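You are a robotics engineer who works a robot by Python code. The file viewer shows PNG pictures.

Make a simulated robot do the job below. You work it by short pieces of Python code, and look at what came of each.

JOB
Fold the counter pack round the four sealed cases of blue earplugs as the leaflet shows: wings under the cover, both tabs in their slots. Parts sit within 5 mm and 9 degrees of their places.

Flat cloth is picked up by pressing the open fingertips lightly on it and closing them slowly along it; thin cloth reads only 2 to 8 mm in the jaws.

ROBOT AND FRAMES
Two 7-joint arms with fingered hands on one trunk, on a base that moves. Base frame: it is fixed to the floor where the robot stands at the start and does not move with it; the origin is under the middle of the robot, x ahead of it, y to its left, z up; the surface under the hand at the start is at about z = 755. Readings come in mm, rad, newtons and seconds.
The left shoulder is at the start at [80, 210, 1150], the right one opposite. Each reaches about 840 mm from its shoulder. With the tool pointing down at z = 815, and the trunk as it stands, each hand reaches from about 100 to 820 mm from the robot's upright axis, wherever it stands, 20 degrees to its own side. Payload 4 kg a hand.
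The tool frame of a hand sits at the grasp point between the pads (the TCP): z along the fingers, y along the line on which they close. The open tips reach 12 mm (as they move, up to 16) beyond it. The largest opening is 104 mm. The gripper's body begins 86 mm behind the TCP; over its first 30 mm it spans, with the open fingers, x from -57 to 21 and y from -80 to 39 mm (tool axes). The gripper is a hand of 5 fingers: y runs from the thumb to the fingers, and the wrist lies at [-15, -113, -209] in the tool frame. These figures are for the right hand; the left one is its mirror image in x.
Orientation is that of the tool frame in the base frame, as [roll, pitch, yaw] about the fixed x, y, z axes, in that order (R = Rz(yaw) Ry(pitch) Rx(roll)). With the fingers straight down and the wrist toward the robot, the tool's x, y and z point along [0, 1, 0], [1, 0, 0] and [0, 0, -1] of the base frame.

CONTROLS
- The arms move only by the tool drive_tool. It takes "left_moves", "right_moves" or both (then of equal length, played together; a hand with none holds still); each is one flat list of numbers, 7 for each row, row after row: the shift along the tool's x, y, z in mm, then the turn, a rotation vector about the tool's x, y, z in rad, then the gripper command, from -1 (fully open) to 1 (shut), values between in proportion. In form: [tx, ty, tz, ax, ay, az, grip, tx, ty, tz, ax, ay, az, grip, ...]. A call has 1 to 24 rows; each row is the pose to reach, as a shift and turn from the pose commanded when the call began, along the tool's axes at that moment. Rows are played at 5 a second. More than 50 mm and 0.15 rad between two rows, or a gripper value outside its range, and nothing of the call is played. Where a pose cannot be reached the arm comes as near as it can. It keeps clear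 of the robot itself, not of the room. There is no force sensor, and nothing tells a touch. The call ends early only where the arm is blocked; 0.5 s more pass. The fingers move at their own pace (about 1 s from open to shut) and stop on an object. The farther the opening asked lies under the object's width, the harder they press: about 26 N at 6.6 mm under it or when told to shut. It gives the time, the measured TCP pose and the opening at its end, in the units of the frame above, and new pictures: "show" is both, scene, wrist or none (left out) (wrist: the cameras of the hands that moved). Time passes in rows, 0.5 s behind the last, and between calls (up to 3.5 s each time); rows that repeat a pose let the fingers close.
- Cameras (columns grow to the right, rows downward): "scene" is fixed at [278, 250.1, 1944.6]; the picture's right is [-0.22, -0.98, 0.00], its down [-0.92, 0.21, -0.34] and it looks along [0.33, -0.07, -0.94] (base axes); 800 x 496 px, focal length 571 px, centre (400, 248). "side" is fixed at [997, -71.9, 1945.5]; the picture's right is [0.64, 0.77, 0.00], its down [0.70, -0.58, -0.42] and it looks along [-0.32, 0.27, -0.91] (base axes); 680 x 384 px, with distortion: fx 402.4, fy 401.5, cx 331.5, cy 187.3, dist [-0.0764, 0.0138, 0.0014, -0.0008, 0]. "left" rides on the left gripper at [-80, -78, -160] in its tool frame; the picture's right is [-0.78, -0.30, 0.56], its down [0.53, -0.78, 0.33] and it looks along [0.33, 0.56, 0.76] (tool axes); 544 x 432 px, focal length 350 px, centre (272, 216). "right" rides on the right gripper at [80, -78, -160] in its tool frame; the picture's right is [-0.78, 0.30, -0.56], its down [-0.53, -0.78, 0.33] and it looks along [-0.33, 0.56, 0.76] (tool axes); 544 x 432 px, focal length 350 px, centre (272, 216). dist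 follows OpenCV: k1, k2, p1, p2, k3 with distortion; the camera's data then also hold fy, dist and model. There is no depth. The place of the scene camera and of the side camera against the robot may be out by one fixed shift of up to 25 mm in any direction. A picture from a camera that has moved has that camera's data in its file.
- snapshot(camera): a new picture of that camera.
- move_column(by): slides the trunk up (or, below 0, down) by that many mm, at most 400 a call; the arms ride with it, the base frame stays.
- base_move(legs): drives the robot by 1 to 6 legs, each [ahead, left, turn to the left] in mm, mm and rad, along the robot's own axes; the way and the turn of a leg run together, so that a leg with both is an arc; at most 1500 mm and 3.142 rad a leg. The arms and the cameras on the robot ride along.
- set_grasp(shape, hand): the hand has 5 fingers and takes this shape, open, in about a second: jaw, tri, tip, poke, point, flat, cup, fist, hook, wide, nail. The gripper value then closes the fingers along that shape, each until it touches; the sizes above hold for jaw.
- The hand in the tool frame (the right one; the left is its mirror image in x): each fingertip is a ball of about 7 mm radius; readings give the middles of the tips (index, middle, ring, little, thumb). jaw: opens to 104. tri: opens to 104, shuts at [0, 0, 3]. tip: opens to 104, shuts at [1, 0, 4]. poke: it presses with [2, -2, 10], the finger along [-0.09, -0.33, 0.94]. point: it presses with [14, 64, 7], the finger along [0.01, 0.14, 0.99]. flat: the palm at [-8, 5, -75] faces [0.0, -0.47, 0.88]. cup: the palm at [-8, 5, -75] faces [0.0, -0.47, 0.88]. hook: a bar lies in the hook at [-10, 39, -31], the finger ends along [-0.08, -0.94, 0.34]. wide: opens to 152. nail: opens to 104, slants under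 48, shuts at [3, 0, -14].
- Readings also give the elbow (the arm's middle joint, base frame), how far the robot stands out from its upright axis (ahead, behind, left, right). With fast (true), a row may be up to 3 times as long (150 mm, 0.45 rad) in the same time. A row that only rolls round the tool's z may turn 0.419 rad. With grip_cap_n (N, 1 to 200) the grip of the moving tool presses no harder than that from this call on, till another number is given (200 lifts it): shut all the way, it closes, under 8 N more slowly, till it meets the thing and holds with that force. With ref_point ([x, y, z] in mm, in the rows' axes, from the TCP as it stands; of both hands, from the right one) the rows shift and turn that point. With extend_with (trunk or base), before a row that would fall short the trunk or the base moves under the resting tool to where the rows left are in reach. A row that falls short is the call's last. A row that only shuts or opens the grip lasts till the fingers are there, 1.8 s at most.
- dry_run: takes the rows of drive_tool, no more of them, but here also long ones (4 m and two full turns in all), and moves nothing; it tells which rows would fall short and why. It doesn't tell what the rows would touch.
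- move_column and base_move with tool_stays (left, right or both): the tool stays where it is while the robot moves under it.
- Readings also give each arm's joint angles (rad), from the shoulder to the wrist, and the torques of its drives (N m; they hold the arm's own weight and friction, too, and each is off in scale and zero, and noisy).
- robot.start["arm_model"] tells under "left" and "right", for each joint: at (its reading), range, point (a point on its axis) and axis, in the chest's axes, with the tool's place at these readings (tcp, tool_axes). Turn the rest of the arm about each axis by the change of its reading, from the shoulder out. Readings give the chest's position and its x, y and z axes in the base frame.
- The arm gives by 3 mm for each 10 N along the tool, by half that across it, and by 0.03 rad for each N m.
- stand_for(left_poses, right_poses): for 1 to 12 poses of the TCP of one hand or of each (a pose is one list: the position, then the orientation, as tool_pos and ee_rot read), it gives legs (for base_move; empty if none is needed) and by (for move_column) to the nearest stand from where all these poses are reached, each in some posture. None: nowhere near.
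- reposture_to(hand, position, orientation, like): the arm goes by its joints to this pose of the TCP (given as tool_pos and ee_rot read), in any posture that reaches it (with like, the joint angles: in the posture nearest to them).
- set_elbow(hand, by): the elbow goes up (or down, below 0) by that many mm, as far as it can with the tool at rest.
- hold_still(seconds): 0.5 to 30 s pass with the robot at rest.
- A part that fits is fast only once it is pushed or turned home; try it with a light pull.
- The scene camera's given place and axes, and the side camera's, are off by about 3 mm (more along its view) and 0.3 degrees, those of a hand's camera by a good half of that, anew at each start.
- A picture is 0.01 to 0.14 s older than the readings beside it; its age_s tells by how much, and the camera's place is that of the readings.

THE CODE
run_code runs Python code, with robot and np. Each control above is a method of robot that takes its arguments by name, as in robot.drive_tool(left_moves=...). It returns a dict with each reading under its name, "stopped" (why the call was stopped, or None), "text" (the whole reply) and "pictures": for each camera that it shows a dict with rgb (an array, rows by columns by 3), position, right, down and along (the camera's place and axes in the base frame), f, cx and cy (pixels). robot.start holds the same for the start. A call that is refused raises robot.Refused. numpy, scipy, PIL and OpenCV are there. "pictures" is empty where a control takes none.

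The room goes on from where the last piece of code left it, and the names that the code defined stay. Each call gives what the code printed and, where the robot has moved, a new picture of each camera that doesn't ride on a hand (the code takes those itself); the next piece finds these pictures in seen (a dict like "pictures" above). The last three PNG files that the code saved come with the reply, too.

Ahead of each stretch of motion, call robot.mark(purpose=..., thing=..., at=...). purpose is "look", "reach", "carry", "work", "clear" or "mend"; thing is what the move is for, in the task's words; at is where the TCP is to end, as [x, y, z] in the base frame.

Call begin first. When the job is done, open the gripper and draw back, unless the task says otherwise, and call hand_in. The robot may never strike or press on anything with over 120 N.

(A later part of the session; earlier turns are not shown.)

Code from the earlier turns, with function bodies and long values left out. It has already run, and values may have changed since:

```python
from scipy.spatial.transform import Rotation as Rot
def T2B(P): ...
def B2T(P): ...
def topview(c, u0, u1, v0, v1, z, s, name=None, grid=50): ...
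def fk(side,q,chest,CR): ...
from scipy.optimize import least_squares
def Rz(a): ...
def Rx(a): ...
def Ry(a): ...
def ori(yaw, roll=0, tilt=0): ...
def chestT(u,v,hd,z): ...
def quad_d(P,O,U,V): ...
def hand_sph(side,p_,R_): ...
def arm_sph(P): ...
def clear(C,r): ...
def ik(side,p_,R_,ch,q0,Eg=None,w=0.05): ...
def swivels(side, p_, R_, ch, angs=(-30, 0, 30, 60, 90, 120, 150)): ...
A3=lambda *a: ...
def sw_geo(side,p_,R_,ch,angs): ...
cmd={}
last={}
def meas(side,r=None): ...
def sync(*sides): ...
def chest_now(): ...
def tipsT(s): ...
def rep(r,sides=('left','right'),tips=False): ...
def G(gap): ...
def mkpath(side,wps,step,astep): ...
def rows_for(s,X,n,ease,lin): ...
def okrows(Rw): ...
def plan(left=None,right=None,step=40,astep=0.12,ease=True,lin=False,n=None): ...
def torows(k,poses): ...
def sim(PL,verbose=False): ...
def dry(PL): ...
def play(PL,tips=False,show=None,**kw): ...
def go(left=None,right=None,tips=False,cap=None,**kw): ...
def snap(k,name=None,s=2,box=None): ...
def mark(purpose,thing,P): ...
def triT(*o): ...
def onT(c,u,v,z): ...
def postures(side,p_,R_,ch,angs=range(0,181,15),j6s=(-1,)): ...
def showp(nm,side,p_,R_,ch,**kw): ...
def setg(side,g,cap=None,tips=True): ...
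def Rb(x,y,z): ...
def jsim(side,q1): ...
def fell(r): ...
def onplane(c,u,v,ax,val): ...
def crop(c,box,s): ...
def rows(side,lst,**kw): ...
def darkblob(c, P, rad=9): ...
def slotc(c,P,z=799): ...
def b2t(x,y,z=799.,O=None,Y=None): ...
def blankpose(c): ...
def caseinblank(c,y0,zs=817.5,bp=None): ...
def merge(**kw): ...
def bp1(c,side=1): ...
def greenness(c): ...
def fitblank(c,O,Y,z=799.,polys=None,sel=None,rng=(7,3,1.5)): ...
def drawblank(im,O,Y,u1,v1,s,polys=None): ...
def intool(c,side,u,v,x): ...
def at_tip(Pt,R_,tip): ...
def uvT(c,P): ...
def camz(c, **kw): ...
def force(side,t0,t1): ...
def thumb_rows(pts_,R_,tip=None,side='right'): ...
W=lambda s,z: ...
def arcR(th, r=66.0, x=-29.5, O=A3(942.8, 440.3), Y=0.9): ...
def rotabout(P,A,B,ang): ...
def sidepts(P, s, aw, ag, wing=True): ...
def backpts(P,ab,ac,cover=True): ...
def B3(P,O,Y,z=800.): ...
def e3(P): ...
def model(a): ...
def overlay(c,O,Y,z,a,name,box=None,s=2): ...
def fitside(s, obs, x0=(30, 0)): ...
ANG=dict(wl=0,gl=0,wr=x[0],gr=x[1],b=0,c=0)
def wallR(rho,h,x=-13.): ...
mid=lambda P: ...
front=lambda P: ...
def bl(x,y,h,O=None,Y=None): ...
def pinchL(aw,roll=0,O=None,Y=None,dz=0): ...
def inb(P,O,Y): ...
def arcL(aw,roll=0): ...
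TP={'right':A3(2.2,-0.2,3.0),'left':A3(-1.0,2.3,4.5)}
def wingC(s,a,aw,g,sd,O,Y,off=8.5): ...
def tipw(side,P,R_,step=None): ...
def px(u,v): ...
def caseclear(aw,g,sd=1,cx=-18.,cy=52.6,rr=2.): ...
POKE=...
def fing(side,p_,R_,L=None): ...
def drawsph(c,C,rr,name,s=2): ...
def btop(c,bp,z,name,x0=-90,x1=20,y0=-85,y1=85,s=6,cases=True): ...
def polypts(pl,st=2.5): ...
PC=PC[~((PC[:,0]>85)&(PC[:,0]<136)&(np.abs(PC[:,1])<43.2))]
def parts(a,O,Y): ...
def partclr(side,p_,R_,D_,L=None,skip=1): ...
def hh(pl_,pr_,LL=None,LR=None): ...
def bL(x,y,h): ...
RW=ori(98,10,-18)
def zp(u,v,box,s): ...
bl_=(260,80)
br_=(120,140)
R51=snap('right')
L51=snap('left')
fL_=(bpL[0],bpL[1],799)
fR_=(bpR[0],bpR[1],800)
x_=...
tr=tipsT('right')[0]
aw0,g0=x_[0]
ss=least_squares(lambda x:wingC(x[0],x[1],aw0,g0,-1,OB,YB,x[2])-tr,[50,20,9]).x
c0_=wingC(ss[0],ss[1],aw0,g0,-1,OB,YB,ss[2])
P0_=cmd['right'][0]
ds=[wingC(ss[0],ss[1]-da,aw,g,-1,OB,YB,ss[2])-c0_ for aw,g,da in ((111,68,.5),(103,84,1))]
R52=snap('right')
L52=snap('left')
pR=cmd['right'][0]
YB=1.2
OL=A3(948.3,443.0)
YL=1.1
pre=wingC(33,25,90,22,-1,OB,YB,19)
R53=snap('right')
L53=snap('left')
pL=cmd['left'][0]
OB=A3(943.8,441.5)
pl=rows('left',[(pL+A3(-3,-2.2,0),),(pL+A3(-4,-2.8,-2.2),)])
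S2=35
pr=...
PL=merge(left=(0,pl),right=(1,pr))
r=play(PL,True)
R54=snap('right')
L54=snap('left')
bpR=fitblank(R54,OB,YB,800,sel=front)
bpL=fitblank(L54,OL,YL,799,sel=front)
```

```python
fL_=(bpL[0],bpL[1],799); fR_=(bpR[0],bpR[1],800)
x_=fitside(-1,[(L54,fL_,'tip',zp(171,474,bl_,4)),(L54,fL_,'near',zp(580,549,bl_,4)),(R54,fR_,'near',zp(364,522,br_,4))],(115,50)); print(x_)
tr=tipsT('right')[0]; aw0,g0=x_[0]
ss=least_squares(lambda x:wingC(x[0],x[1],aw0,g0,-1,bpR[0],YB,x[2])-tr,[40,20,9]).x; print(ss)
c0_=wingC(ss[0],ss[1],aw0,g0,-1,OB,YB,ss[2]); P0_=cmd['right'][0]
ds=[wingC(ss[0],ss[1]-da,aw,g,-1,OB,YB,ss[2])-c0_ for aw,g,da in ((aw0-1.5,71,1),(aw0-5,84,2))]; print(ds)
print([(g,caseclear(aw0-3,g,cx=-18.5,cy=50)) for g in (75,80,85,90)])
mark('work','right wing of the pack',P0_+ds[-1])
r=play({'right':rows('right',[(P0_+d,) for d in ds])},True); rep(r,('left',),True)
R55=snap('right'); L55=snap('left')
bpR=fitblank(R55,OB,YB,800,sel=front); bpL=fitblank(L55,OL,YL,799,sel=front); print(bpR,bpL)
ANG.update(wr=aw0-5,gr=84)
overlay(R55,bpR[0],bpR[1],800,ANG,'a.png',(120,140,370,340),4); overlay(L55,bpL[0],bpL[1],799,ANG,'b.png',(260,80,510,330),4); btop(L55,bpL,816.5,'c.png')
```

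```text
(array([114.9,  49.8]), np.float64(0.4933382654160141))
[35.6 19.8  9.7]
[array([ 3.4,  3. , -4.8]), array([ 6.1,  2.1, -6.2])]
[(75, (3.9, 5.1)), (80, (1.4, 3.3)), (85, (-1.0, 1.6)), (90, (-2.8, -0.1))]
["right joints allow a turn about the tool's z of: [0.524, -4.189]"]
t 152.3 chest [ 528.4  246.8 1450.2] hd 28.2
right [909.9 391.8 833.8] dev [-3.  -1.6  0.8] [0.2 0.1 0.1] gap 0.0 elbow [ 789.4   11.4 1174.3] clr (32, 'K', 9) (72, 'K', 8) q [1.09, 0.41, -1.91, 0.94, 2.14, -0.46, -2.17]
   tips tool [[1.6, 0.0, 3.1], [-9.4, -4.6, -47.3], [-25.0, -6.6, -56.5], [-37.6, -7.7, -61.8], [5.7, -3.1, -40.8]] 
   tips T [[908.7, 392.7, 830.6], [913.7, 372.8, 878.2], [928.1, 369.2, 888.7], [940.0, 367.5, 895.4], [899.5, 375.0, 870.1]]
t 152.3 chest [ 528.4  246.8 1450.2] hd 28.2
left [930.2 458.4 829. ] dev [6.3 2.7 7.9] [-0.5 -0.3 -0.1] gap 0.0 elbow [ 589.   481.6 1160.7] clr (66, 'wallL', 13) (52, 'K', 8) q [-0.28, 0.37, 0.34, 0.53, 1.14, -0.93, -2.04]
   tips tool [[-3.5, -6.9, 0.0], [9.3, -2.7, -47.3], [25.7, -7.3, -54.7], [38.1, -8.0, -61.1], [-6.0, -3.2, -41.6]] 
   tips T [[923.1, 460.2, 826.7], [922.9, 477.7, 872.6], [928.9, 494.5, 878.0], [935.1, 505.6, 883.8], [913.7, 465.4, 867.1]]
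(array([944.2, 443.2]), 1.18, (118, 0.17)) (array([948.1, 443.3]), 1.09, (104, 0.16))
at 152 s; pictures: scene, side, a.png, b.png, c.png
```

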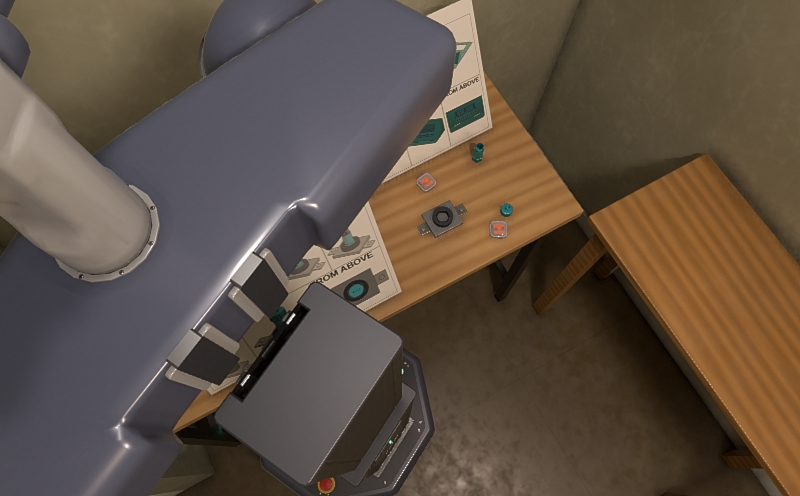

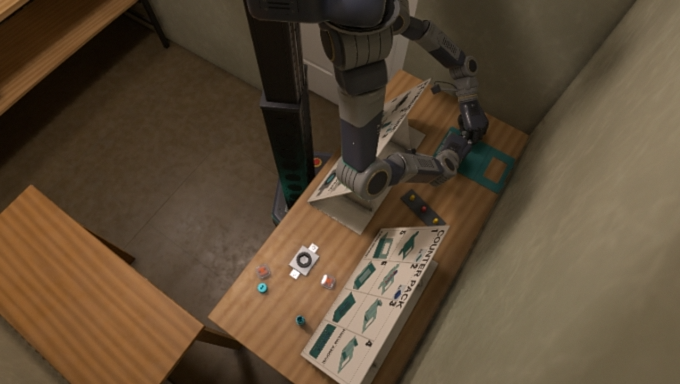

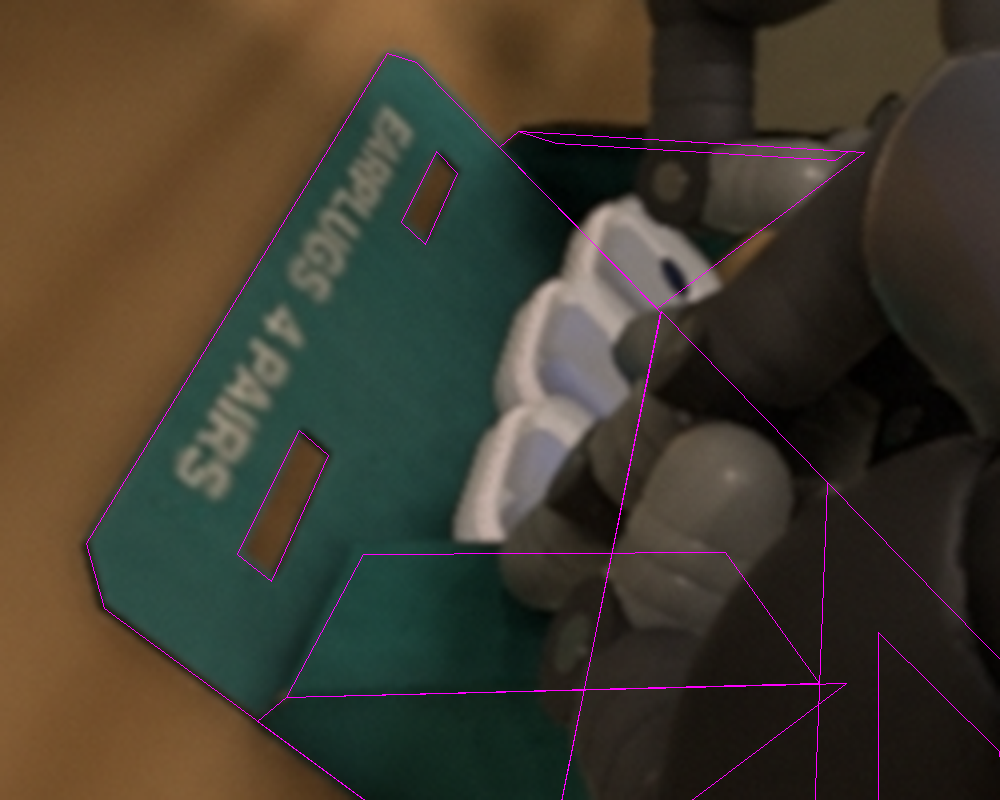

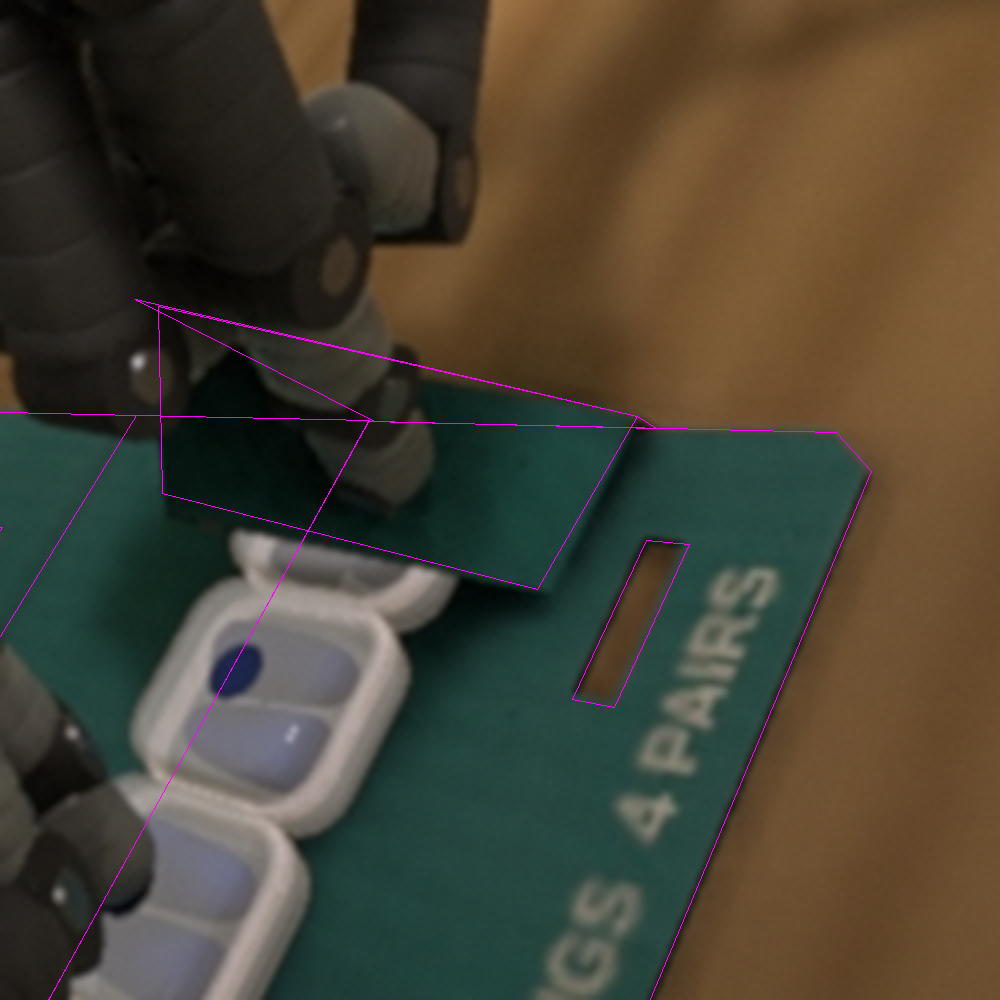

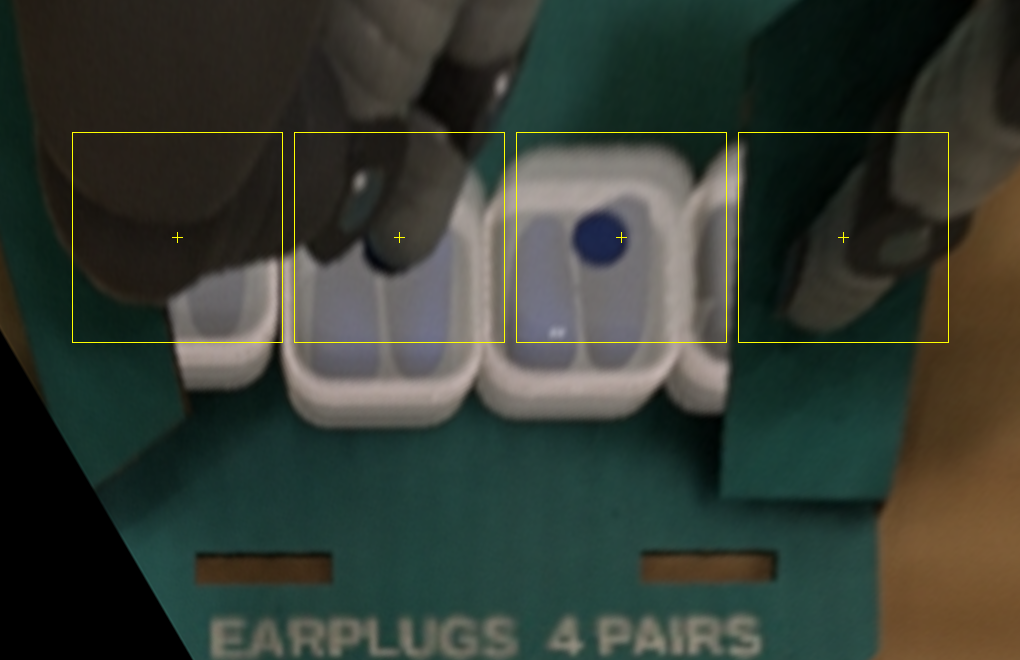

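```python
fL_=(bpL[0],bpL[1],799); fR_=(bpR[0],bpR[1],800)
x_=fitside(-1,[(L55,fL_,'tip',zp(165,514,bl_,4)),(L55,fL_,'near',zp(550,592,bl_,4)),(R55,fR_,'near',zp(353,543,br_,4))],(113,80)); print(x_)
tr=tipsT('right')[0]; aw0,g0=x_[0]
ss=least_squares(lambda x:wingC(x[0],x[1],aw0,g0,-1,bpR[0],YB,x[2])-tr,[40,20,9]).x; print(ss)
c0_=wingC(ss[0],ss[1],aw0,g0,-1,OB,YB,ss[2]); P0_=cmd['right'][0]
ds=[wingC(ss[0],ss[1],aw,g,-1,OB,YB,ss[2])-c0_+A3(0,-e,0) for aw,g,e in ((aw0-6,g0+8,1.5),(101,92,2.5))]; print(ds)
mark('work','right wing of the pack',P0_+ds[-1])
r=play({'right':rows('right',[(P0_+d,) for d in ds])},True); rep(r,('left',),True)
R56=snap('right'); L56=snap('left')
bpR=fitblank(R56,OB,YB,800,sel=front); bpL=fitblank(L56,OL,YL,799,sel=front); print(bpR,bpL)
ANG.update(wr=101,gr=92)
overlay(R56,bpR[0],bpR[1],800,ANG,'a.png',(120,140,370,340),4); overlay(L56,bpL[0],bpL[1],799,ANG,'b.png',(260,80,510,330),4); btop(L56,bpL,816.5,'c.png')
```

```text
(array([113.7,  77.4]), np.float64(0.39971448918649344))
[35.3 12.5  8.2]
[array([ 1.2, -3.8,  1. ]), array([ 2.2, -7.9,  2.2])]
["right joints allow a turn about the tool's z of: [0.524, -4.189]"]
t 153.2 chest [ 528.3  246.7 1450.2] hd 28.2
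right [914.3 384.5 834.6] dev [-0.9 -1.1 -0.6] [0.2 0.1 0.1] gap 0.0 elbow [ 789.2    6.4 1180.5] clr (34, 'K', 9) (75, 'K', 8) q [1.13, 0.42, -1.93, 0.95, 2.14, -0.47, -2.17]
   tips tool [[1.6, 1.6, 3.1], [-9.4, -4.6, -47.3], [-25.0, -6.6, -56.5], [-37.6, -7.7, -61.8], [5.7, -3.1, -40.8]] 
   tips T [[912.9, 386.9, 831.9], [918.1, 365.4, 879.0], [932.5, 361.9, 889.5], [944.3, 360.2, 896.2], [903.9, 367.7, 870.9]]
t 153.2 chest [ 528.3  246.7 1450.2] hd 28.2
left [930.  458.4 829.1] dev [6.1 2.6 8. ] [-0.5 -0.3 -0.1] gap 0.0 elbow [ 590.9  485.2 1164.7] clr (66, 'wallL', 13) (52, 'K', 8) q [-0.28, 0.36, 0.34, 0.53, 1.14, -0.93, -2.04]
   tips tool [[-3.5, -6.9, 0.0], [9.3, -2.7, -47.3], [25.7, -7.3, -54.7], [38.1, -8.0, -61.1], [-6.0, -3.2, -41.6]] 
   tips T [[922.9, 460.1, 826.8], [922.7, 477.7, 872.7], [928.6, 494.5, 878.1], [934.9, 505.6, 883.9], [913.5, 465.4, 867.2]]
(array([944.1, 441. ]), 1.38, (137, 0.2)) (array([948.2, 443.3]), 1.1, (121, 0.15))
at 153 s; pictures: scene, side, a.png, b.png, c.png
```

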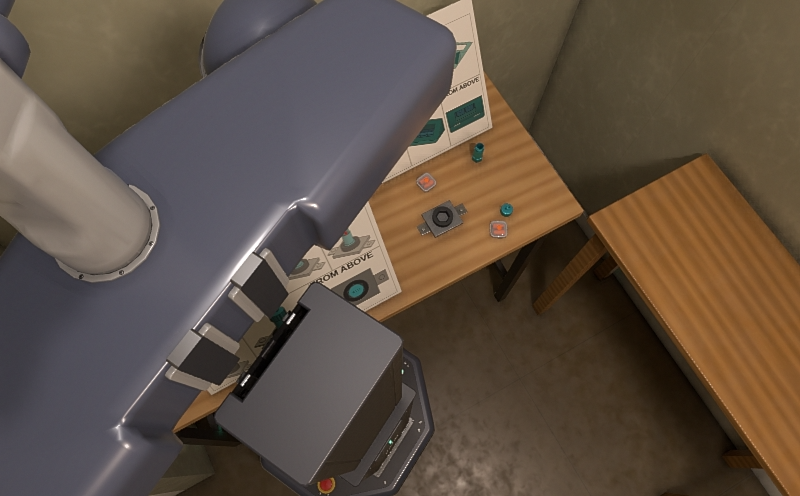

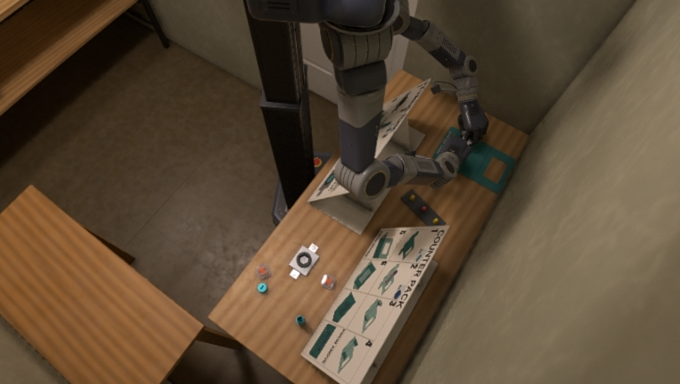

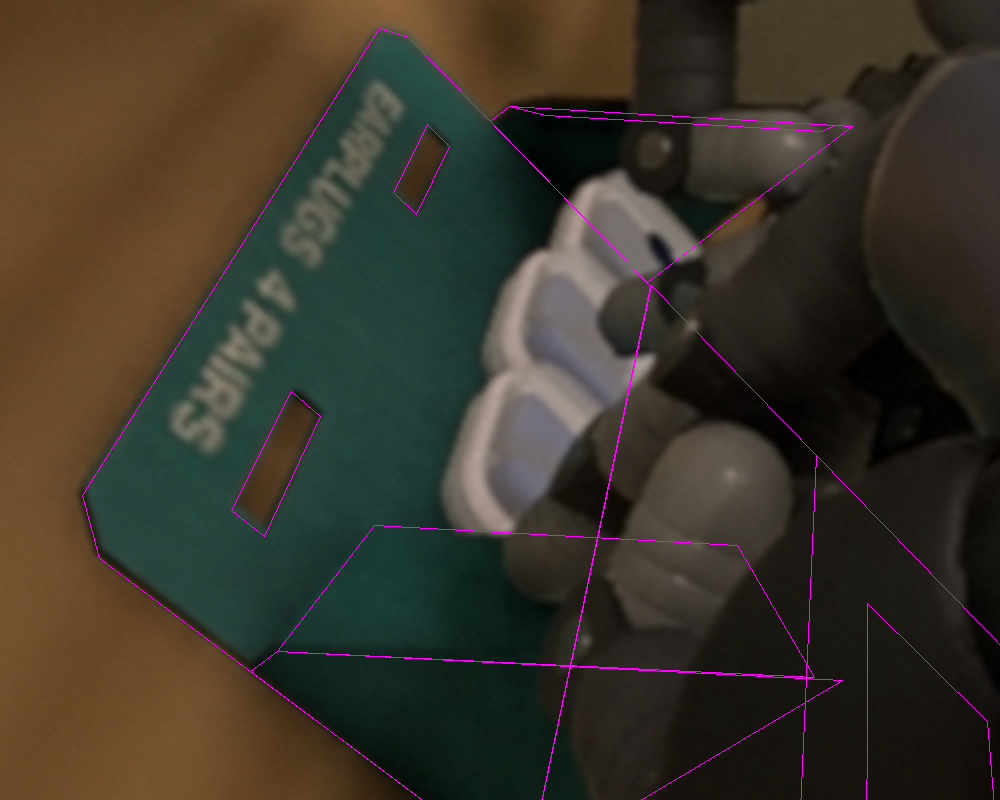

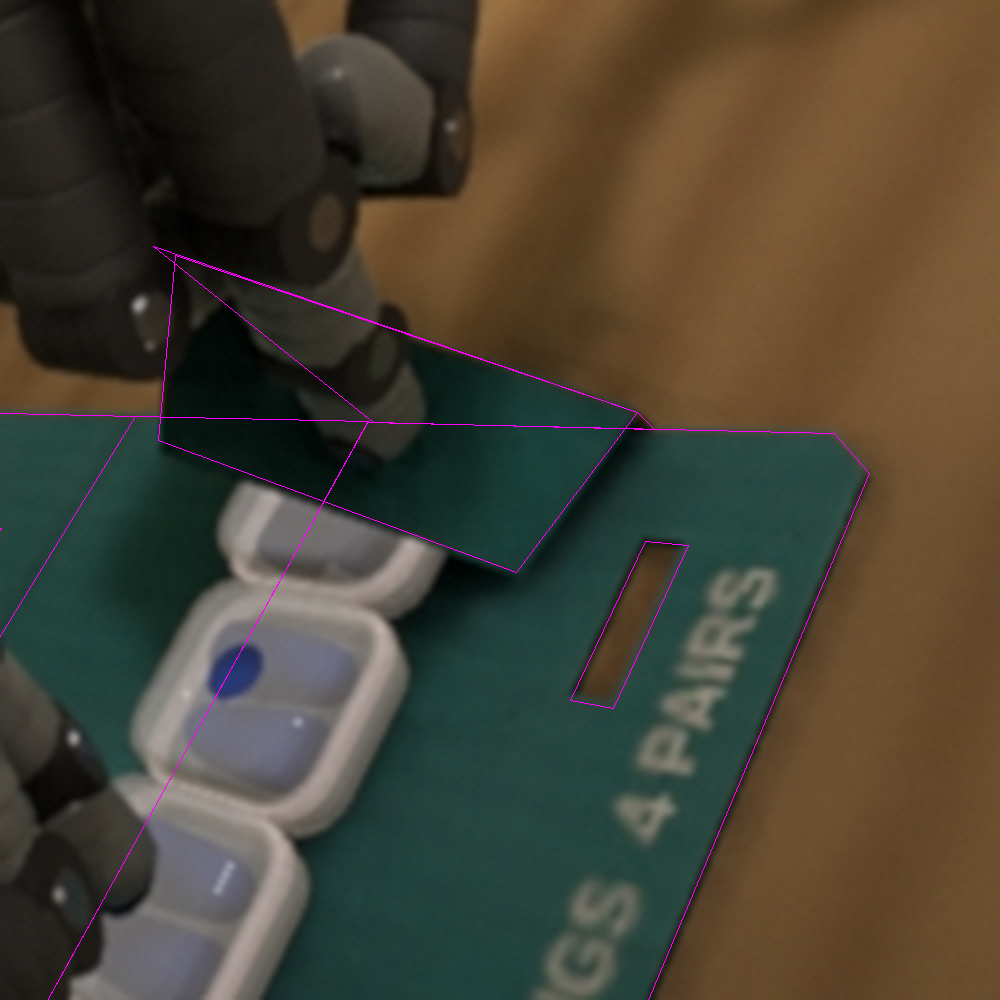

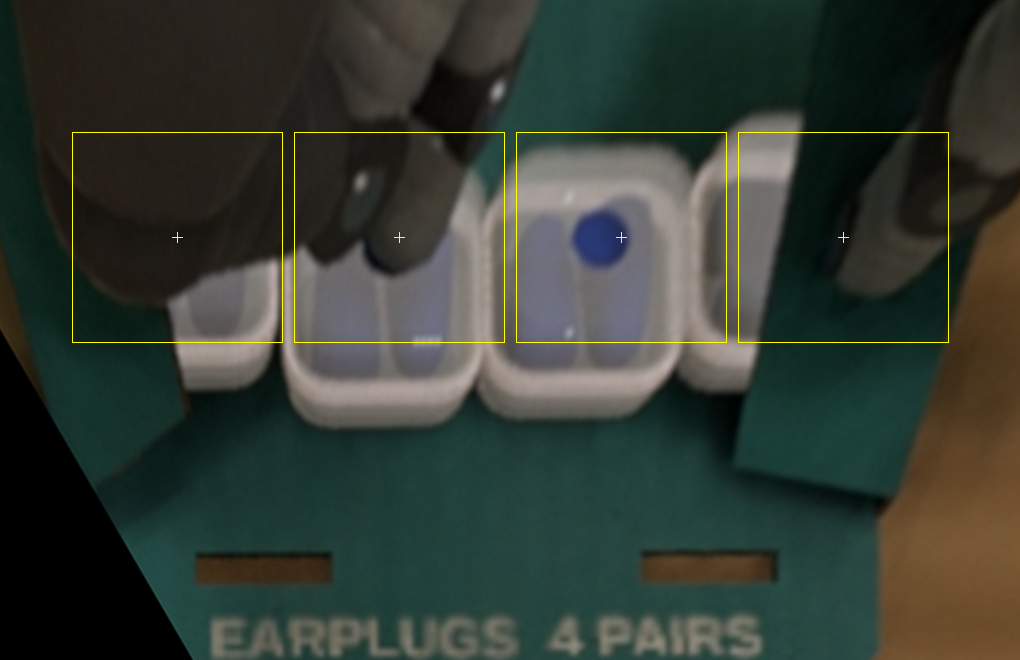

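```python
r=robot.hold_still(seconds=4); last['r']=r
pR=cmd['right'][0]; pL=cmd['left'][0]
pr=rows('right',[(pR+A3(-6,-2,7),),(pR+A3(-12,-6,22),),(pR+A3(-8,-10,48),ori(96,8,-12))])
pl=rows('left',[(pL+A3(0,-1,2),),(pL+A3(-0.5,-2.5,3.2),)])
PL=merge(right=(0,pr),left=(1,pl)); sim(PL)
mark('clear','right wing of the pack',pr[-1][0])
r=play(PL,True)
R57=snap('right'); L57=snap('left')
bpR=fitblank(R57,OB,YB,800,sel=front); bpL=fitblank(L57,OL,YL,799,sel=front); print(bpR,bpL)
ANG.update(wr=87,gr=68)
overlay(R57,bpR[0],bpR[1],800,ANG,'a.png'); overlay(L57,bpL[0],bpL[1],799,ANG,'b.png',(260,80,510,330),4); btop(L57,bpL,816.5,'c.png')
print(caseinblank(L57,-18.5,816.5,bpL))
```

```text
sim right 3 rows arm (36, 'K', 9, 0) hand (35, 'K', 8, 2) err 0.1 elbow [ 885.5  -16.8 1247.4] [0.97, 0.78, -2.29, 1.28, 2.29, -0.09, -1.77]
sim left 3 rows arm (69, 'wallL', 13, 0) hand (46, 'K', 8, 2) err 0.0 elbow [ 582.8  479.7 1162.3] [-0.29, 0.35, 0.34, 0.53, 1.15, -0.91, -2.04]
["left joints allow a turn about the tool's z of: [0.524, -0.698]", "right joints allow a turn about the tool's z of: [3.142, -4.014]"]
t 158.7 chest [ 529.8  247.3 1449.3] hd 28.2
right [906.7 374.4 880.5] dev [-0.5 -1.2 -2.7] [ 0.1 -0.1  0.1] gap 0.0 elbow [ 872.6  -19.6 1241.6] clr (86, 'K', 13) (36, 'K', 8) q [1.02, 0.75, -2.27, 1.29, 2.07, -0.11, -1.61]
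   tips tool [[3.0, -1.9, 1.2], [-9.4, -4.6, -47.3], [-25.0, -6.6, -56.5], [-37.6, -7.7, -61.8], [6.0, -3.4, -41.1]] 
   tips T [[904.1, 372.6, 878.5], [910.8, 360.2, 926.6], [925.3, 357.4, 937.3], [937.3, 356.1, 943.9], [896.2, 361.5, 918.7]]
left [927.  453.6 827.9] dev [3.6 0.4 3.6] [-0.4 -0.1 -0.1] gap 0.0 elbow [ 582.   476.4 1161.9] clr (69, 'wallL', 13) (48, 'K', 8) q [-0.29, 0.35, 0.33, 0.56, 1.15, -0.92, -2.02]
   tips tool [[-2.7, -6.1, -0.2], [9.3, -2.7, -47.3], [25.7, -7.3, -54.7], [38.1, -8.0, -61.1], [-6.0, -3.2, -41.6]] 
   tips T [[920.9, 455.5, 826.1], [919.8, 472.9, 871.6], [925.8, 489.6, 877.0], [932.1, 500.7, 882.7], [910.6, 460.6, 866.1]]
(array([943.6, 442.7]), 1.18, (132, 0.12)) (array([947.6, 441.6]), 1.05, (121, 0.17))
[-19.2 -17.2]
at 159 s; pictures: scene, side, a.png, b.png, c.png
```

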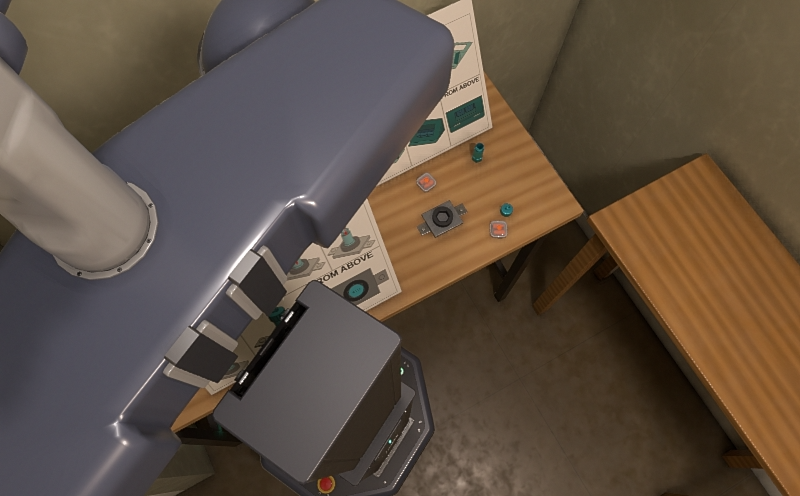

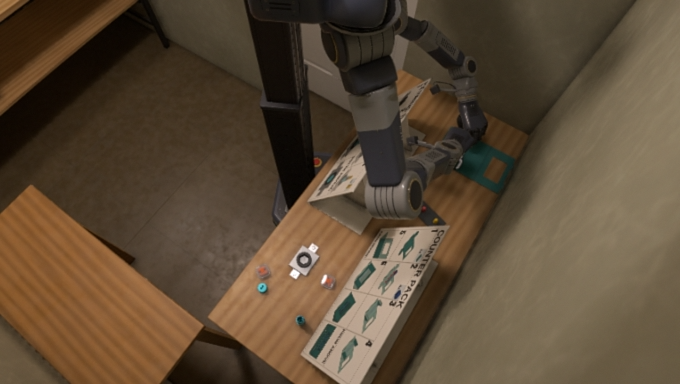

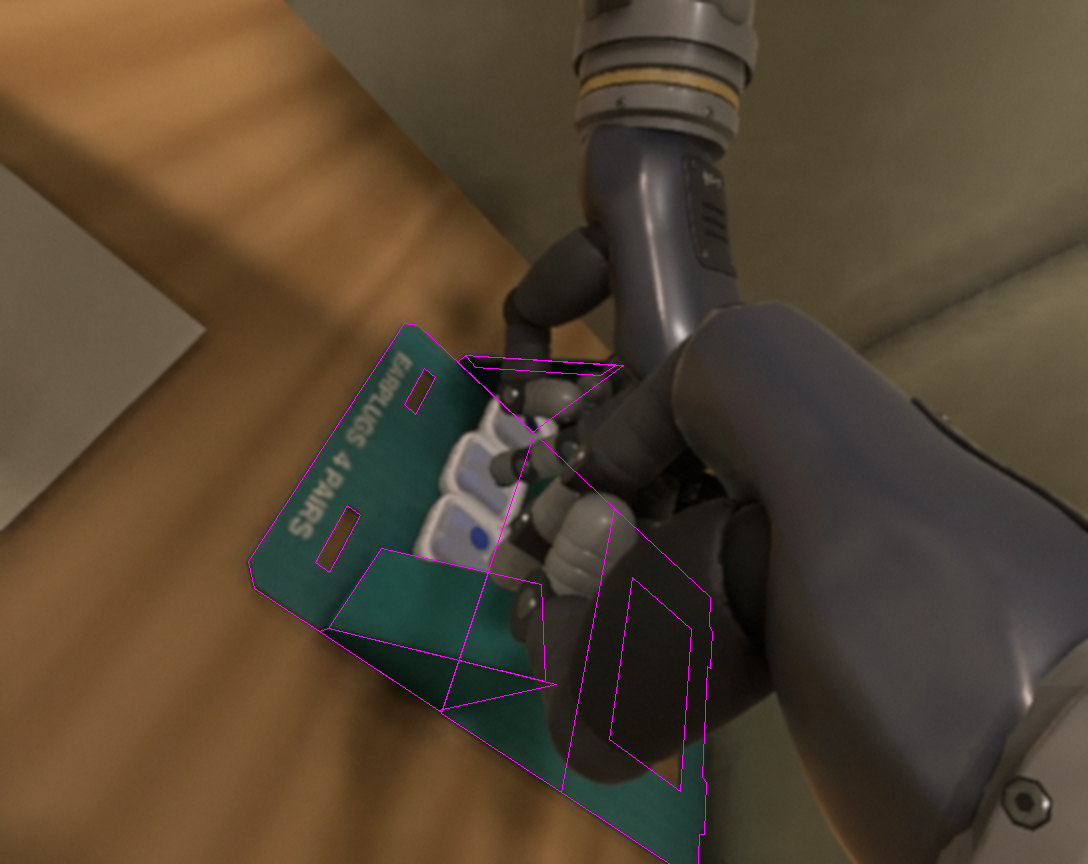

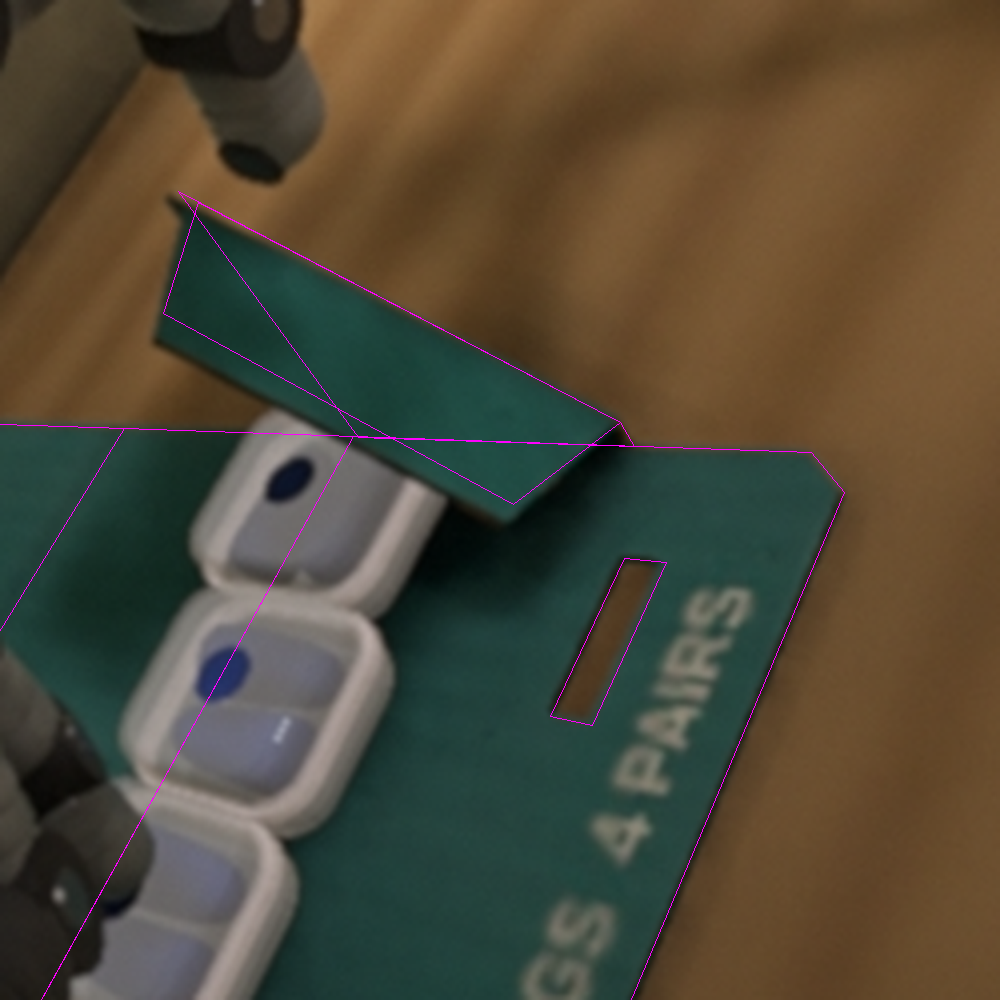

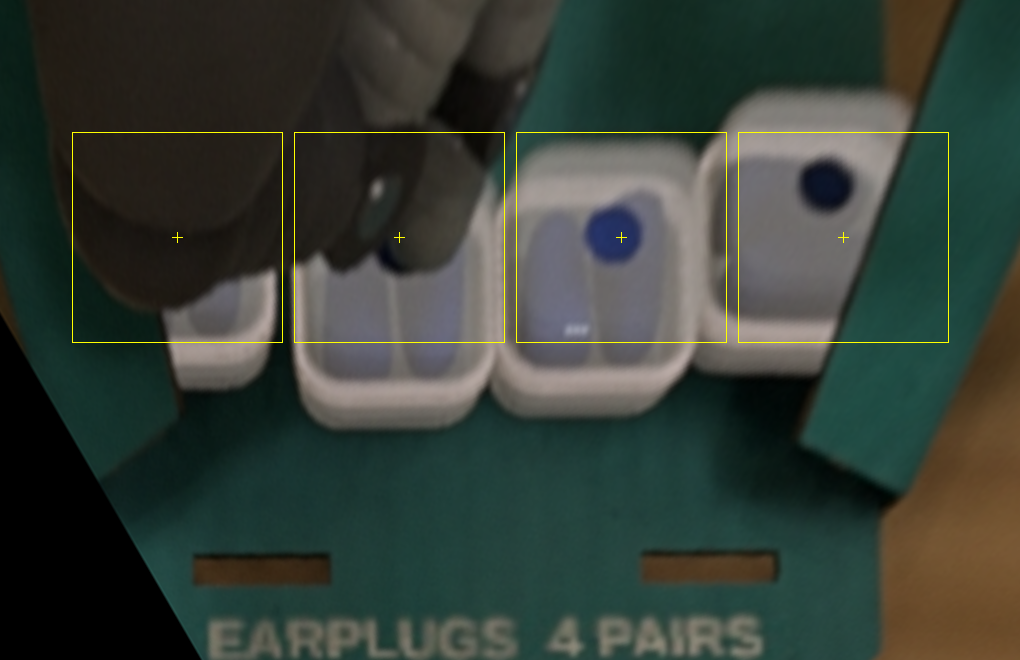

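```python
fL_=(bpL[0],bpL[1],799)
print(fitside(-1,[(L57,fL_,'top',zp(168,196,bl_,4)),(L57,fL_,'tip',zp(154,342,bl_,4)),(L57,fL_,'near',zp(503,524,bl_,4))],(90,70)))
OL=A3(946.5,442.8); YL=1.1; OB=A3(944.0,441.8); YB=1.18
ANG.update(wl=77,gl=73,wr=89,gr=75)
D_=parts(ANG,OL,YL)
def sweep(c1): return np.vstack([B3(backpts(PC[::2],90,c),OL,YL,800) for c in np.arange(0,c1+1,4)])
SW={c:sweep(c) for c in (90,110,135)}
from scipy.spatial import cKDTree
KT={c:cKDTree(v) for c,v in SW.items()}
def armchk(side,p_,R_,dz=0,q0=None,Eg=None):
    ch=chest_now(); ch=(ch[0]+A3(0,0,dz),ch[1])
    q=np.array(last['r'][side+'_joint angles']) if q0 is None else q0
    p0_,R0_=cmd[side]; rv=Rot.from_matrix(R_@R0_.T).as_rotvec()
    for t in (0.33,0.66,1): q,e,P=ik(side,p0_+(p_-p0_)*t,Rot.from_rotvec(rv*t).as_matrix()@R0_,ch,q)
    return round(e,1),clear(*arm_sph(P)),np.round(P[3]),np.round(q,2).tolist()
res=[]
for yaw in range(-45,31,15):
  for roll in (10,20,30,40):
    for tilt in (-19,-28,-36,-44):
        R_=ori(yaw,roll,tilt); p_=at_tip(bL(-71,66,8),R_,TP['left']); C,rr=fing('left',p_,R_)
        cl=[round((KT[c].query(C)[0]-rr).min()) for c in (90,110,135)]
        hc=clear(*hand_sph('left',p_,R_)); fd=R_@A3(0.09,-0.33,0.94)
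        if cl[0]>=4 and hc[0]>18:
            res.append((yaw,roll,tilt)); print((yaw,roll,tilt),cl,hc,'lean %.0f'%np.degrees(np.arccos(-fd[2])),partclr('left',p_,R_,{k:D_[k] for k in('wl','gl')}),armchk('left',p_,R_,0)[:2],armchk('left',p_,R_,-35)[:2])
```

```text
(array([88.6, 74.4]), np.float64(1.2052788026999224))
(0, 30, -19) [5, -3, -7] (23, 'wallL', 0) lean 23 {'wl': (8, 5), 'gl': (8, 5)} (np.float64(0.0), (25, 'wallL', 13)) (np.float64(0.0), (25, 'wallL', 13))
(0, 30, -28) [5, -3, -7] (23, 'wallL', 0) lean 24 {'wl': (13, 5), 'gl': (13, 5)} (np.float64(0.1), (25, 'wallL', 13)) (np.float64(0.0), (25, 'wallL', 13))
(0, 30, -36) [6, -3, -6] (23, 'wallL', 0) lean 27 {} (np.float64(15.5), (31, 'wallL', 13)) (np.float64(0.0), (25, 'wallL', 13))
(0, 30, -44) [7, -3, -6] (23, 'wallL', 0) lean 32 {} (np.float64(37.1), (39, 'wallL', 13)) (np.float64(6.6), (27, 'wallL', 13))
(15, 30, -19) [5, -4, -7] (29, 'K', 8) lean 23 {'gl': (14, 1)} (np.float64(0.0), (71, 'wallL', 13)) (np.float64(0.0), (71, 'wallL', 13))
(15, 40, -19) [14, 1, -6] (40, 'wallL', 0) lean 33 {'wl': (14, 5), 'gl': (14, 5)} (np.float64(0.0), (42, 'wallL', 13)) (np.float64(0.0), (42, 'wallL', 13))
(15, 40, -28) [13, 0, -6] (44, 'wallL', 0) lean 33 {} (np.float64(3.2), (47, 'wallL', 13)) (np.float64(0.0), (45, 'wallL', 13))
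(15, 40, -36) [12, 0, -6] (46, 'wallL', 0) lean 35 {} (np.float64(22.2), (56, 'wallL', 13)) (np.float64(0.1), (48, 'wallL', 13))
(15, 40, -44) [12, -1, -6] (46, 'K', 8) lean 38 {} (np.float64(42.8), (63, 'wallL', 13)) (np.float64(11.8), (53, 'wallL', 13))
(30, 40, -19) [13, 0, -5] (23, 'K', 8) lean 33 {} (np.float64(0.1), (74, 'K', 13)) (np.float64(0.1), (74, 'K', 13))
at 159 s; pictures: none, as the robot has not moved
```

```python
PX=96
def pinchR(b,yaw,roll,O=None,Y=None):
    O=OB if O is None else O; Y=YB if Y is None else Y
    P=B3(backpts(A3(PX,-58.9,0),b,0),O,Y,799.5)[0]; R_=ori(yaw,roll,0); return P-R_@A3(0,0,-7),R_
for b,yaw,roll in ((0,91,0),(0,84,4),(0,80,0),(25,88,12),(45,91,22),(50,91,28)):
    p_,R_=pinchR(b,yaw,roll); print(b,yaw,roll,np.round(p_),clear(*hand_sph('right',p_,R_)),armchk('right',p_,R_),partclr('right',p_,R_,{'c':parts(dict(ANG,b=b-3,c=9),OB,YB)['c']},POKE[5:14],0))
FT_=A3(10,104,-22)
for (x,y,h),o in (((95,-52,14),(70,0,-10)),((95,-52,14),(78,0,-10)),((75,-52,70),(80,0,-10)),((0,-52,115),(90,0,-12)),((-50,-52,115),(100,0,-12)),((-95,-52,72),(105,0,-12)),((-92,-52,20),(105,0,-10)),((-92,-52,20),(112,0,-10))):
    R_=ori(*o); p_=bl(x,y,h)-R_@FT_; print((x,y,h),o,np.round(p_),clear(*hand_sph('right',p_,R_)),armchk('right',p_,R_))
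for o in ((8,33,-22),(15,38,-22),(12,35,-19)):
    R_=ori(*o); p_=at_tip(bL(-71,66,8),R_,TP['left']); C,rr=fing('left',p_,R_)
    print(o,[round((KT[c].query(C)[0]-rr).min()) for c in (90,110,135)],clear(*hand_sph('left',p_,R_)),armchk('left',p_,R_),np.round(np.sort(C[:,2]-rr)[:3]),partclr('left',p_,R_,{k:D_[k] for k in('wl','gl')},skip=0))
```

```text
0 91 0 [1041.  385.  792.] (2, 'wallB', 0) (np.float64(0.6), (4, 'wallB', 13), array([ 888.,  162., 1225.]), [0.07, 0.73, -1.56, 0.03, 2.54, -0.69, -1.92]) {'c': (9, 0)}
0 84 4 [1042.  385.  793.] (14, 'wallB', 7) (np.float64(0.1), (32, 'wallB', 13), array([ 892.,  118., 1220.]), [0.3, 0.7, -1.67, 0.36, 2.37, -0.4, -1.72]) {'c': (9, 0)}
0 80 0 [1041.  385.  792.] (9, 'wallB', 7) (np.float64(0.1), (26, 'wallB', 13), array([ 893.,  124., 1222.]), [0.27, 0.7, -1.67, 0.31, 2.42, -0.44, -1.66]) {'c': (7, 0)}
25 88 12 [1034.  385.  833.] (32, 'wallB', 7) (np.float64(0.0), (61, 'wallB', 13), array([ 931.,   79., 1260.]), [0.51, 0.86, -2.13, 0.8, 2.22, -0.1, -1.39]) {'c': (4, 4)}
45 91 22 [1016.  384.  861.] (63, 'wallB', 7) (np.float64(0.0), (96, 'wallB', 6), array([ 960.,   91., 1302.]), [0.47, 1.01, -2.43, 1.07, 2.53, 0.26, -1.55]) {'c': (-1, 7)}
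50 91 28 [1010.  384.  867.] (77, 'wallB', 7) (np.float64(0.0), (101, 'wallB', 6), array([ 955.,   85., 1294.]), [0.5, 0.98, -2.43, 1.14, 2.59, 0.41, -1.71]) {'c': (0, 7)}
(95, -52, 14) (70, 0, -10) [1016.  296.  774.] (34, 'C', 0) (np.float64(0.1), (17, 'C', 12), array([ 816.,   29., 1182.]), [0.88, 0.47, -1.6, 0.56, 2.37, -0.46, -2.07])
(95, -52, 14) (78, 0, -10) [1029.  293.  774.] (23, 'wallB', 7) (np.float64(0.1), (9, 'C', 11), array([ 847.,   50., 1193.]), [0.68, 0.55, -1.54, 0.36, 2.48, -0.63, -2.17])
(75, -52, 70) (80, 0, -10) [1013.  293.  830.] (24, 'C', 0) (np.float64(0.0), (5, 'C', 12), array([ 843.,  -18., 1213.]), [1.07, 0.65, -1.93, 0.85, 2.24, -0.48, -1.82])
(0, -52, 115) (90, 0, -12) [955. 293. 872.] (21, 'C', 0) (np.float64(0.0), (23, 'C', 13), array([ 841.,  -60., 1238.]), [1.26, 0.75, -2.17, 1.15, 2.18, -0.48, -1.77])
(-50, -52, 115) (100, 0, -12) [922. 295. 872.] (30, 'C', 0) (np.float64(0.0), (31, 'C', 12), array([ 848.,  -58., 1241.]), [1.23, 0.77, -2.2, 1.16, 2.17, -0.56, -1.84])
(-95, -52, 72) (105, 0, -12) [885. 297. 829.] (35, 'C', 0) (np.float64(0.0), (36, 'C', 12), array([ 828.,  -38., 1215.]), [1.22, 0.64, -2.2, 1.02, 2.16, -0.62, -2.0])
(-92, -52, 20) (105, 0, -10) [888. 295. 780.] (35, 'C', 0) (np.float64(0.0), (29, 'C', 12), array([ 820.,   -0., 1193.]), [1.06, 0.52, -2.03, 0.75, 2.19, -0.67, -2.15])
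(-92, -52, 20) (112, 0, -10) [899. 300. 780.] (48, 'C', 0) (np.float64(0.1), (31, 'C', 12), array([ 843.,   22., 1197.]), [0.87, 0.55, -1.92, 0.64, 2.23, -0.78, -2.21])
(8, 33, -22) [7, -2, -7] (38, 'wallL', 0) (np.float64(0.0), (40, 'wallL', 13), array([ 554.,  478., 1154.]), [-0.13, 0.24, 0.59, 0.41, 1.47, -0.98, -1.88]) [801. 814. 817.] {'wl': (13, 5), 'gl': (12, 0)}
(15, 38, -22) [12, 0, -6] (47, 'wallL', 0) (np.float64(0.0), (49, 'wallL', 13), array([ 555.,  478., 1154.]), [-0.12, 0.24, 0.63, 0.35, 1.54, -0.99, -1.9]) [801. 812. 813.] {'wl': (14, 0), 'gl': (12, 0)}
(12, 35, -19) [9, -1, -7] (44, 'wallL', 0) (np.float64(0.0), (46, 'wallL', 13), array([ 544.,  472., 1152.]), [-0.19, 0.2, 0.59, 0.48, 1.52, -0.92, -1.77]) [801. 814. 814.] {'wl': (13, 5), 'gl': (12, 0)}
at 159 s; pictures: none, as the robot has not moved
```

```python
for tl_ in (0,8):
  for (x,y,h),o in (((95,-52,12),(70,0)),((95,-52,12),(78,0)),((75,-52,70),(82,0)),((0,-52,115),(90,0)),((-50,-52,115),(98,0)),((-95,-52,72),(102,0)),((-92,-52,20),(105,0))):
    R_=ori(*o,tl_); p_=bl(x,y,h)-R_@FT_; a=armchk('right',p_,R_); print(tl_,(x,y,h),o,np.round(p_),clear(*hand_sph('right',p_,R_)),float(a[0]),a[1:])
```

```text
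0 (95, -52, 12) (70, 0) [1014.  291.  790.] (35, 'wallB', 7) 0.0 ((31, 'C', 11), array([ 875.,   13., 1222.]), [0.86, 0.68, -2.06, 0.76, 2.23, -0.22, -1.45])
0 (95, -52, 12) (78, 0) [1028.  288.  790.] (21, 'wallB', 7) 0.0 ((20, 'C', 11), array([ 877.,   26., 1219.]), [0.78, 0.68, -1.91, 0.63, 2.26, -0.41, -1.65])
0 (75, -52, 70) (82, 0) [1015.  287.  848.] (35, 'wallB', 7) 0.0 ((31, 'C', 12), array([ 913.,  -13., 1271.]), [0.91, 0.9, -2.21, 0.99, 2.22, -0.31, -1.4])
0 (0, -52, 115) (90, 0) [955. 286. 893.] (63, 'C', 0) 0.0 ((64, 'C', 12), array([ 942.,  -26., 1326.]), [0.92, 1.1, -2.44, 1.33, 2.25, -0.15, -1.31])
0 (-50, -52, 115) (98, 0) [919. 287. 893.] (51, 'K', 8) 0.0 ((74, 'C', 12), array([ 942.,  -24., 1325.]), [0.91, 1.1, -2.47, 1.39, 2.2, -0.17, -1.36])
0 (-95, -52, 72) (102, 0) [881. 288. 850.] (37, 'K', 8) 0.0 ((74, 'C', 12), array([ 918.,  -20., 1283.]), [0.94, 0.93, -2.47, 1.29, 2.12, -0.19, -1.46])
0 (-92, -52, 20) (105, 0) [890. 290. 798.] (68, 'C', 0) 0.0 ((57, 'C', 12), array([ 873.,   -8., 1230.]), [0.97, 0.71, -2.28, 1.0, 2.09, -0.39, -1.71])
8 (95, -52, 12) (70, 0) [1013.  289.  805.] (33, 'wallB', 7) 0.0 ((58, 'C', 11), array([ 946.,   57., 1284.]), [0.61, 0.94, -2.45, 0.86, 2.49, -0.07, -1.11])
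8 (95, -52, 12) (78, 0) [1028.  286.  805.] (20, 'wallB', 7) 0.0 ((37, 'wallB', 13), array([ 930.,   44., 1266.]), [0.66, 0.87, -2.25, 0.75, 2.29, -0.28, -1.24])
8 (75, -52, 70) (82, 0) [1015.  285.  863.] (34, 'wallB', 7) 0.0 ((44, 'wallB', 13), array([ 968.,   37., 1333.]), [0.67, 1.12, -2.47, 1.07, 2.39, -0.17, -1.14])
8 (0, -52, 115) (90, 0) [955. 284. 908.] (77, 'K', 8) 0.0 ((90, 'C', 12), array([ 898.,  -50., 1281.]), [1.07, 0.94, -2.16, 1.41, 1.24, -0.55, -0.58])
8 (-50, -52, 115) (98, 0) [920. 285. 908.] (52, 'K', 8) 0.0 ((101, 'C', 12), array([ 901.,  -49., 1285.]), [1.06, 0.95, -2.23, 1.47, 1.24, -0.54, -0.64])
8 (-95, -52, 72) (102, 0) [882. 286. 865.] (21, 'K', 8) 0.0 ((94, 'K', 13), array([ 893.,  -35., 1264.]), [1.03, 0.86, -2.32, 1.39, 1.19, -0.45, -0.67])
8 (-92, -52, 20) (105, 0) [890. 288. 813.] (58, 'K', 8) 0.0 ((83, 'C', 11), array([ 945.,   46., 1286.]), [0.66, 0.94, -2.53, 1.13, 2.19, -0.14, -1.33])
at 159 s; pictures: none, as the robot has not moved
```

```python
LC=ori(11,35,-19); pL=cmd['left'][0]
pl=plan(left=[(pL+A3(2,-1.5,7),None,None,6),tipw('left',bL(-42,24,46),ori(-26,14,-14),18),tipw('left',bL(-72,48,42),ori(-4,29,-16),18),tipw('left',bL(-72,66,15),LC,14)])['left']
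pP,RPn=pinchR(0,84,5)
pr=plan(right=[((965,381,880),ori(90,6,-5),None,30),((pP[0]-4,pP[1],838),RPn,None,25)])['right']
PL=merge(left=(0,pl),right=(0,pr)); sim(PL); DR=parts(ANG,OB,YB)
cl=[clear(*hand_sph('left',*a[:2]))[0] for a in pl]; print(cl)
for a,b in zip(PL['left'],PL['right']): print(partclr('left',*a[:2],D_,skip=0),partclr('right',*b[:2],DR,skip=0),hh(a,b))
dry(PL)
```

```text
sim left 12 rows arm (35, 'wallL', 13, 7) hand (33, 'wallL', 0, 7) err 0.0 elbow [ 537.3  470.  1151.2] [-0.2, 0.18, 0.56, 0.54, 1.51, -0.92, -1.72]
sim right 12 rows arm (39, 'wallB', 13, 5) hand (19, 'wallB', 7, 5) err 0.0 elbow [ 935.6   84.3 1265.5] [0.48, 0.88, -2.11, 0.74, 2.37, -0.22, -1.4]
[45, 43, 40, 37, 36, 39, 39, 33, 34, 35, 38, 41]
{'cases': (0, 0)} {} (20, 4, 5)
{'cases': (4, 0)} {} (31, 4, 5)
{'cases': (10, 0)} {} (43, 4, 4)
{'gl': (14, 10)} {} (61, 4, 4)
{'gl': (12, 9)} {} (84, 4, 4)
{'gl': (3, 9)} {} (104, 5, 4)
{'gl': (8, 9)} {} (119, 5, 4)
{'gl': (14, 5)} {} (134, 5, 4)
{} {} (147, 5, 4)
{} {} (157, 5, 4)
{'gl': (15, 0)} {} (165, 5, 4)
{'gl': (12, 0), 'base': (8, 0)} {} (172, 5, 4)
every row is in reach
left fingertips at the last pose, as now bent (base frame): [[700.0, 722.0, 817.0], [675.0, 751.0, 847.0], [664.0, 765.0, 844.0], [658.0, 778.0, 841.0], [681.0, 736.0, 851.0]]
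right fingertips at the last pose, as now bent (base frame): [[892.0, 649.0, 835.0], [901.0, 646.0, 886.0], [916.0, 646.0, 896.0], [927.0, 647.0, 903.0], [886.0, 645.0, 878.0]]
at 162 s; pictures: scene, side
```

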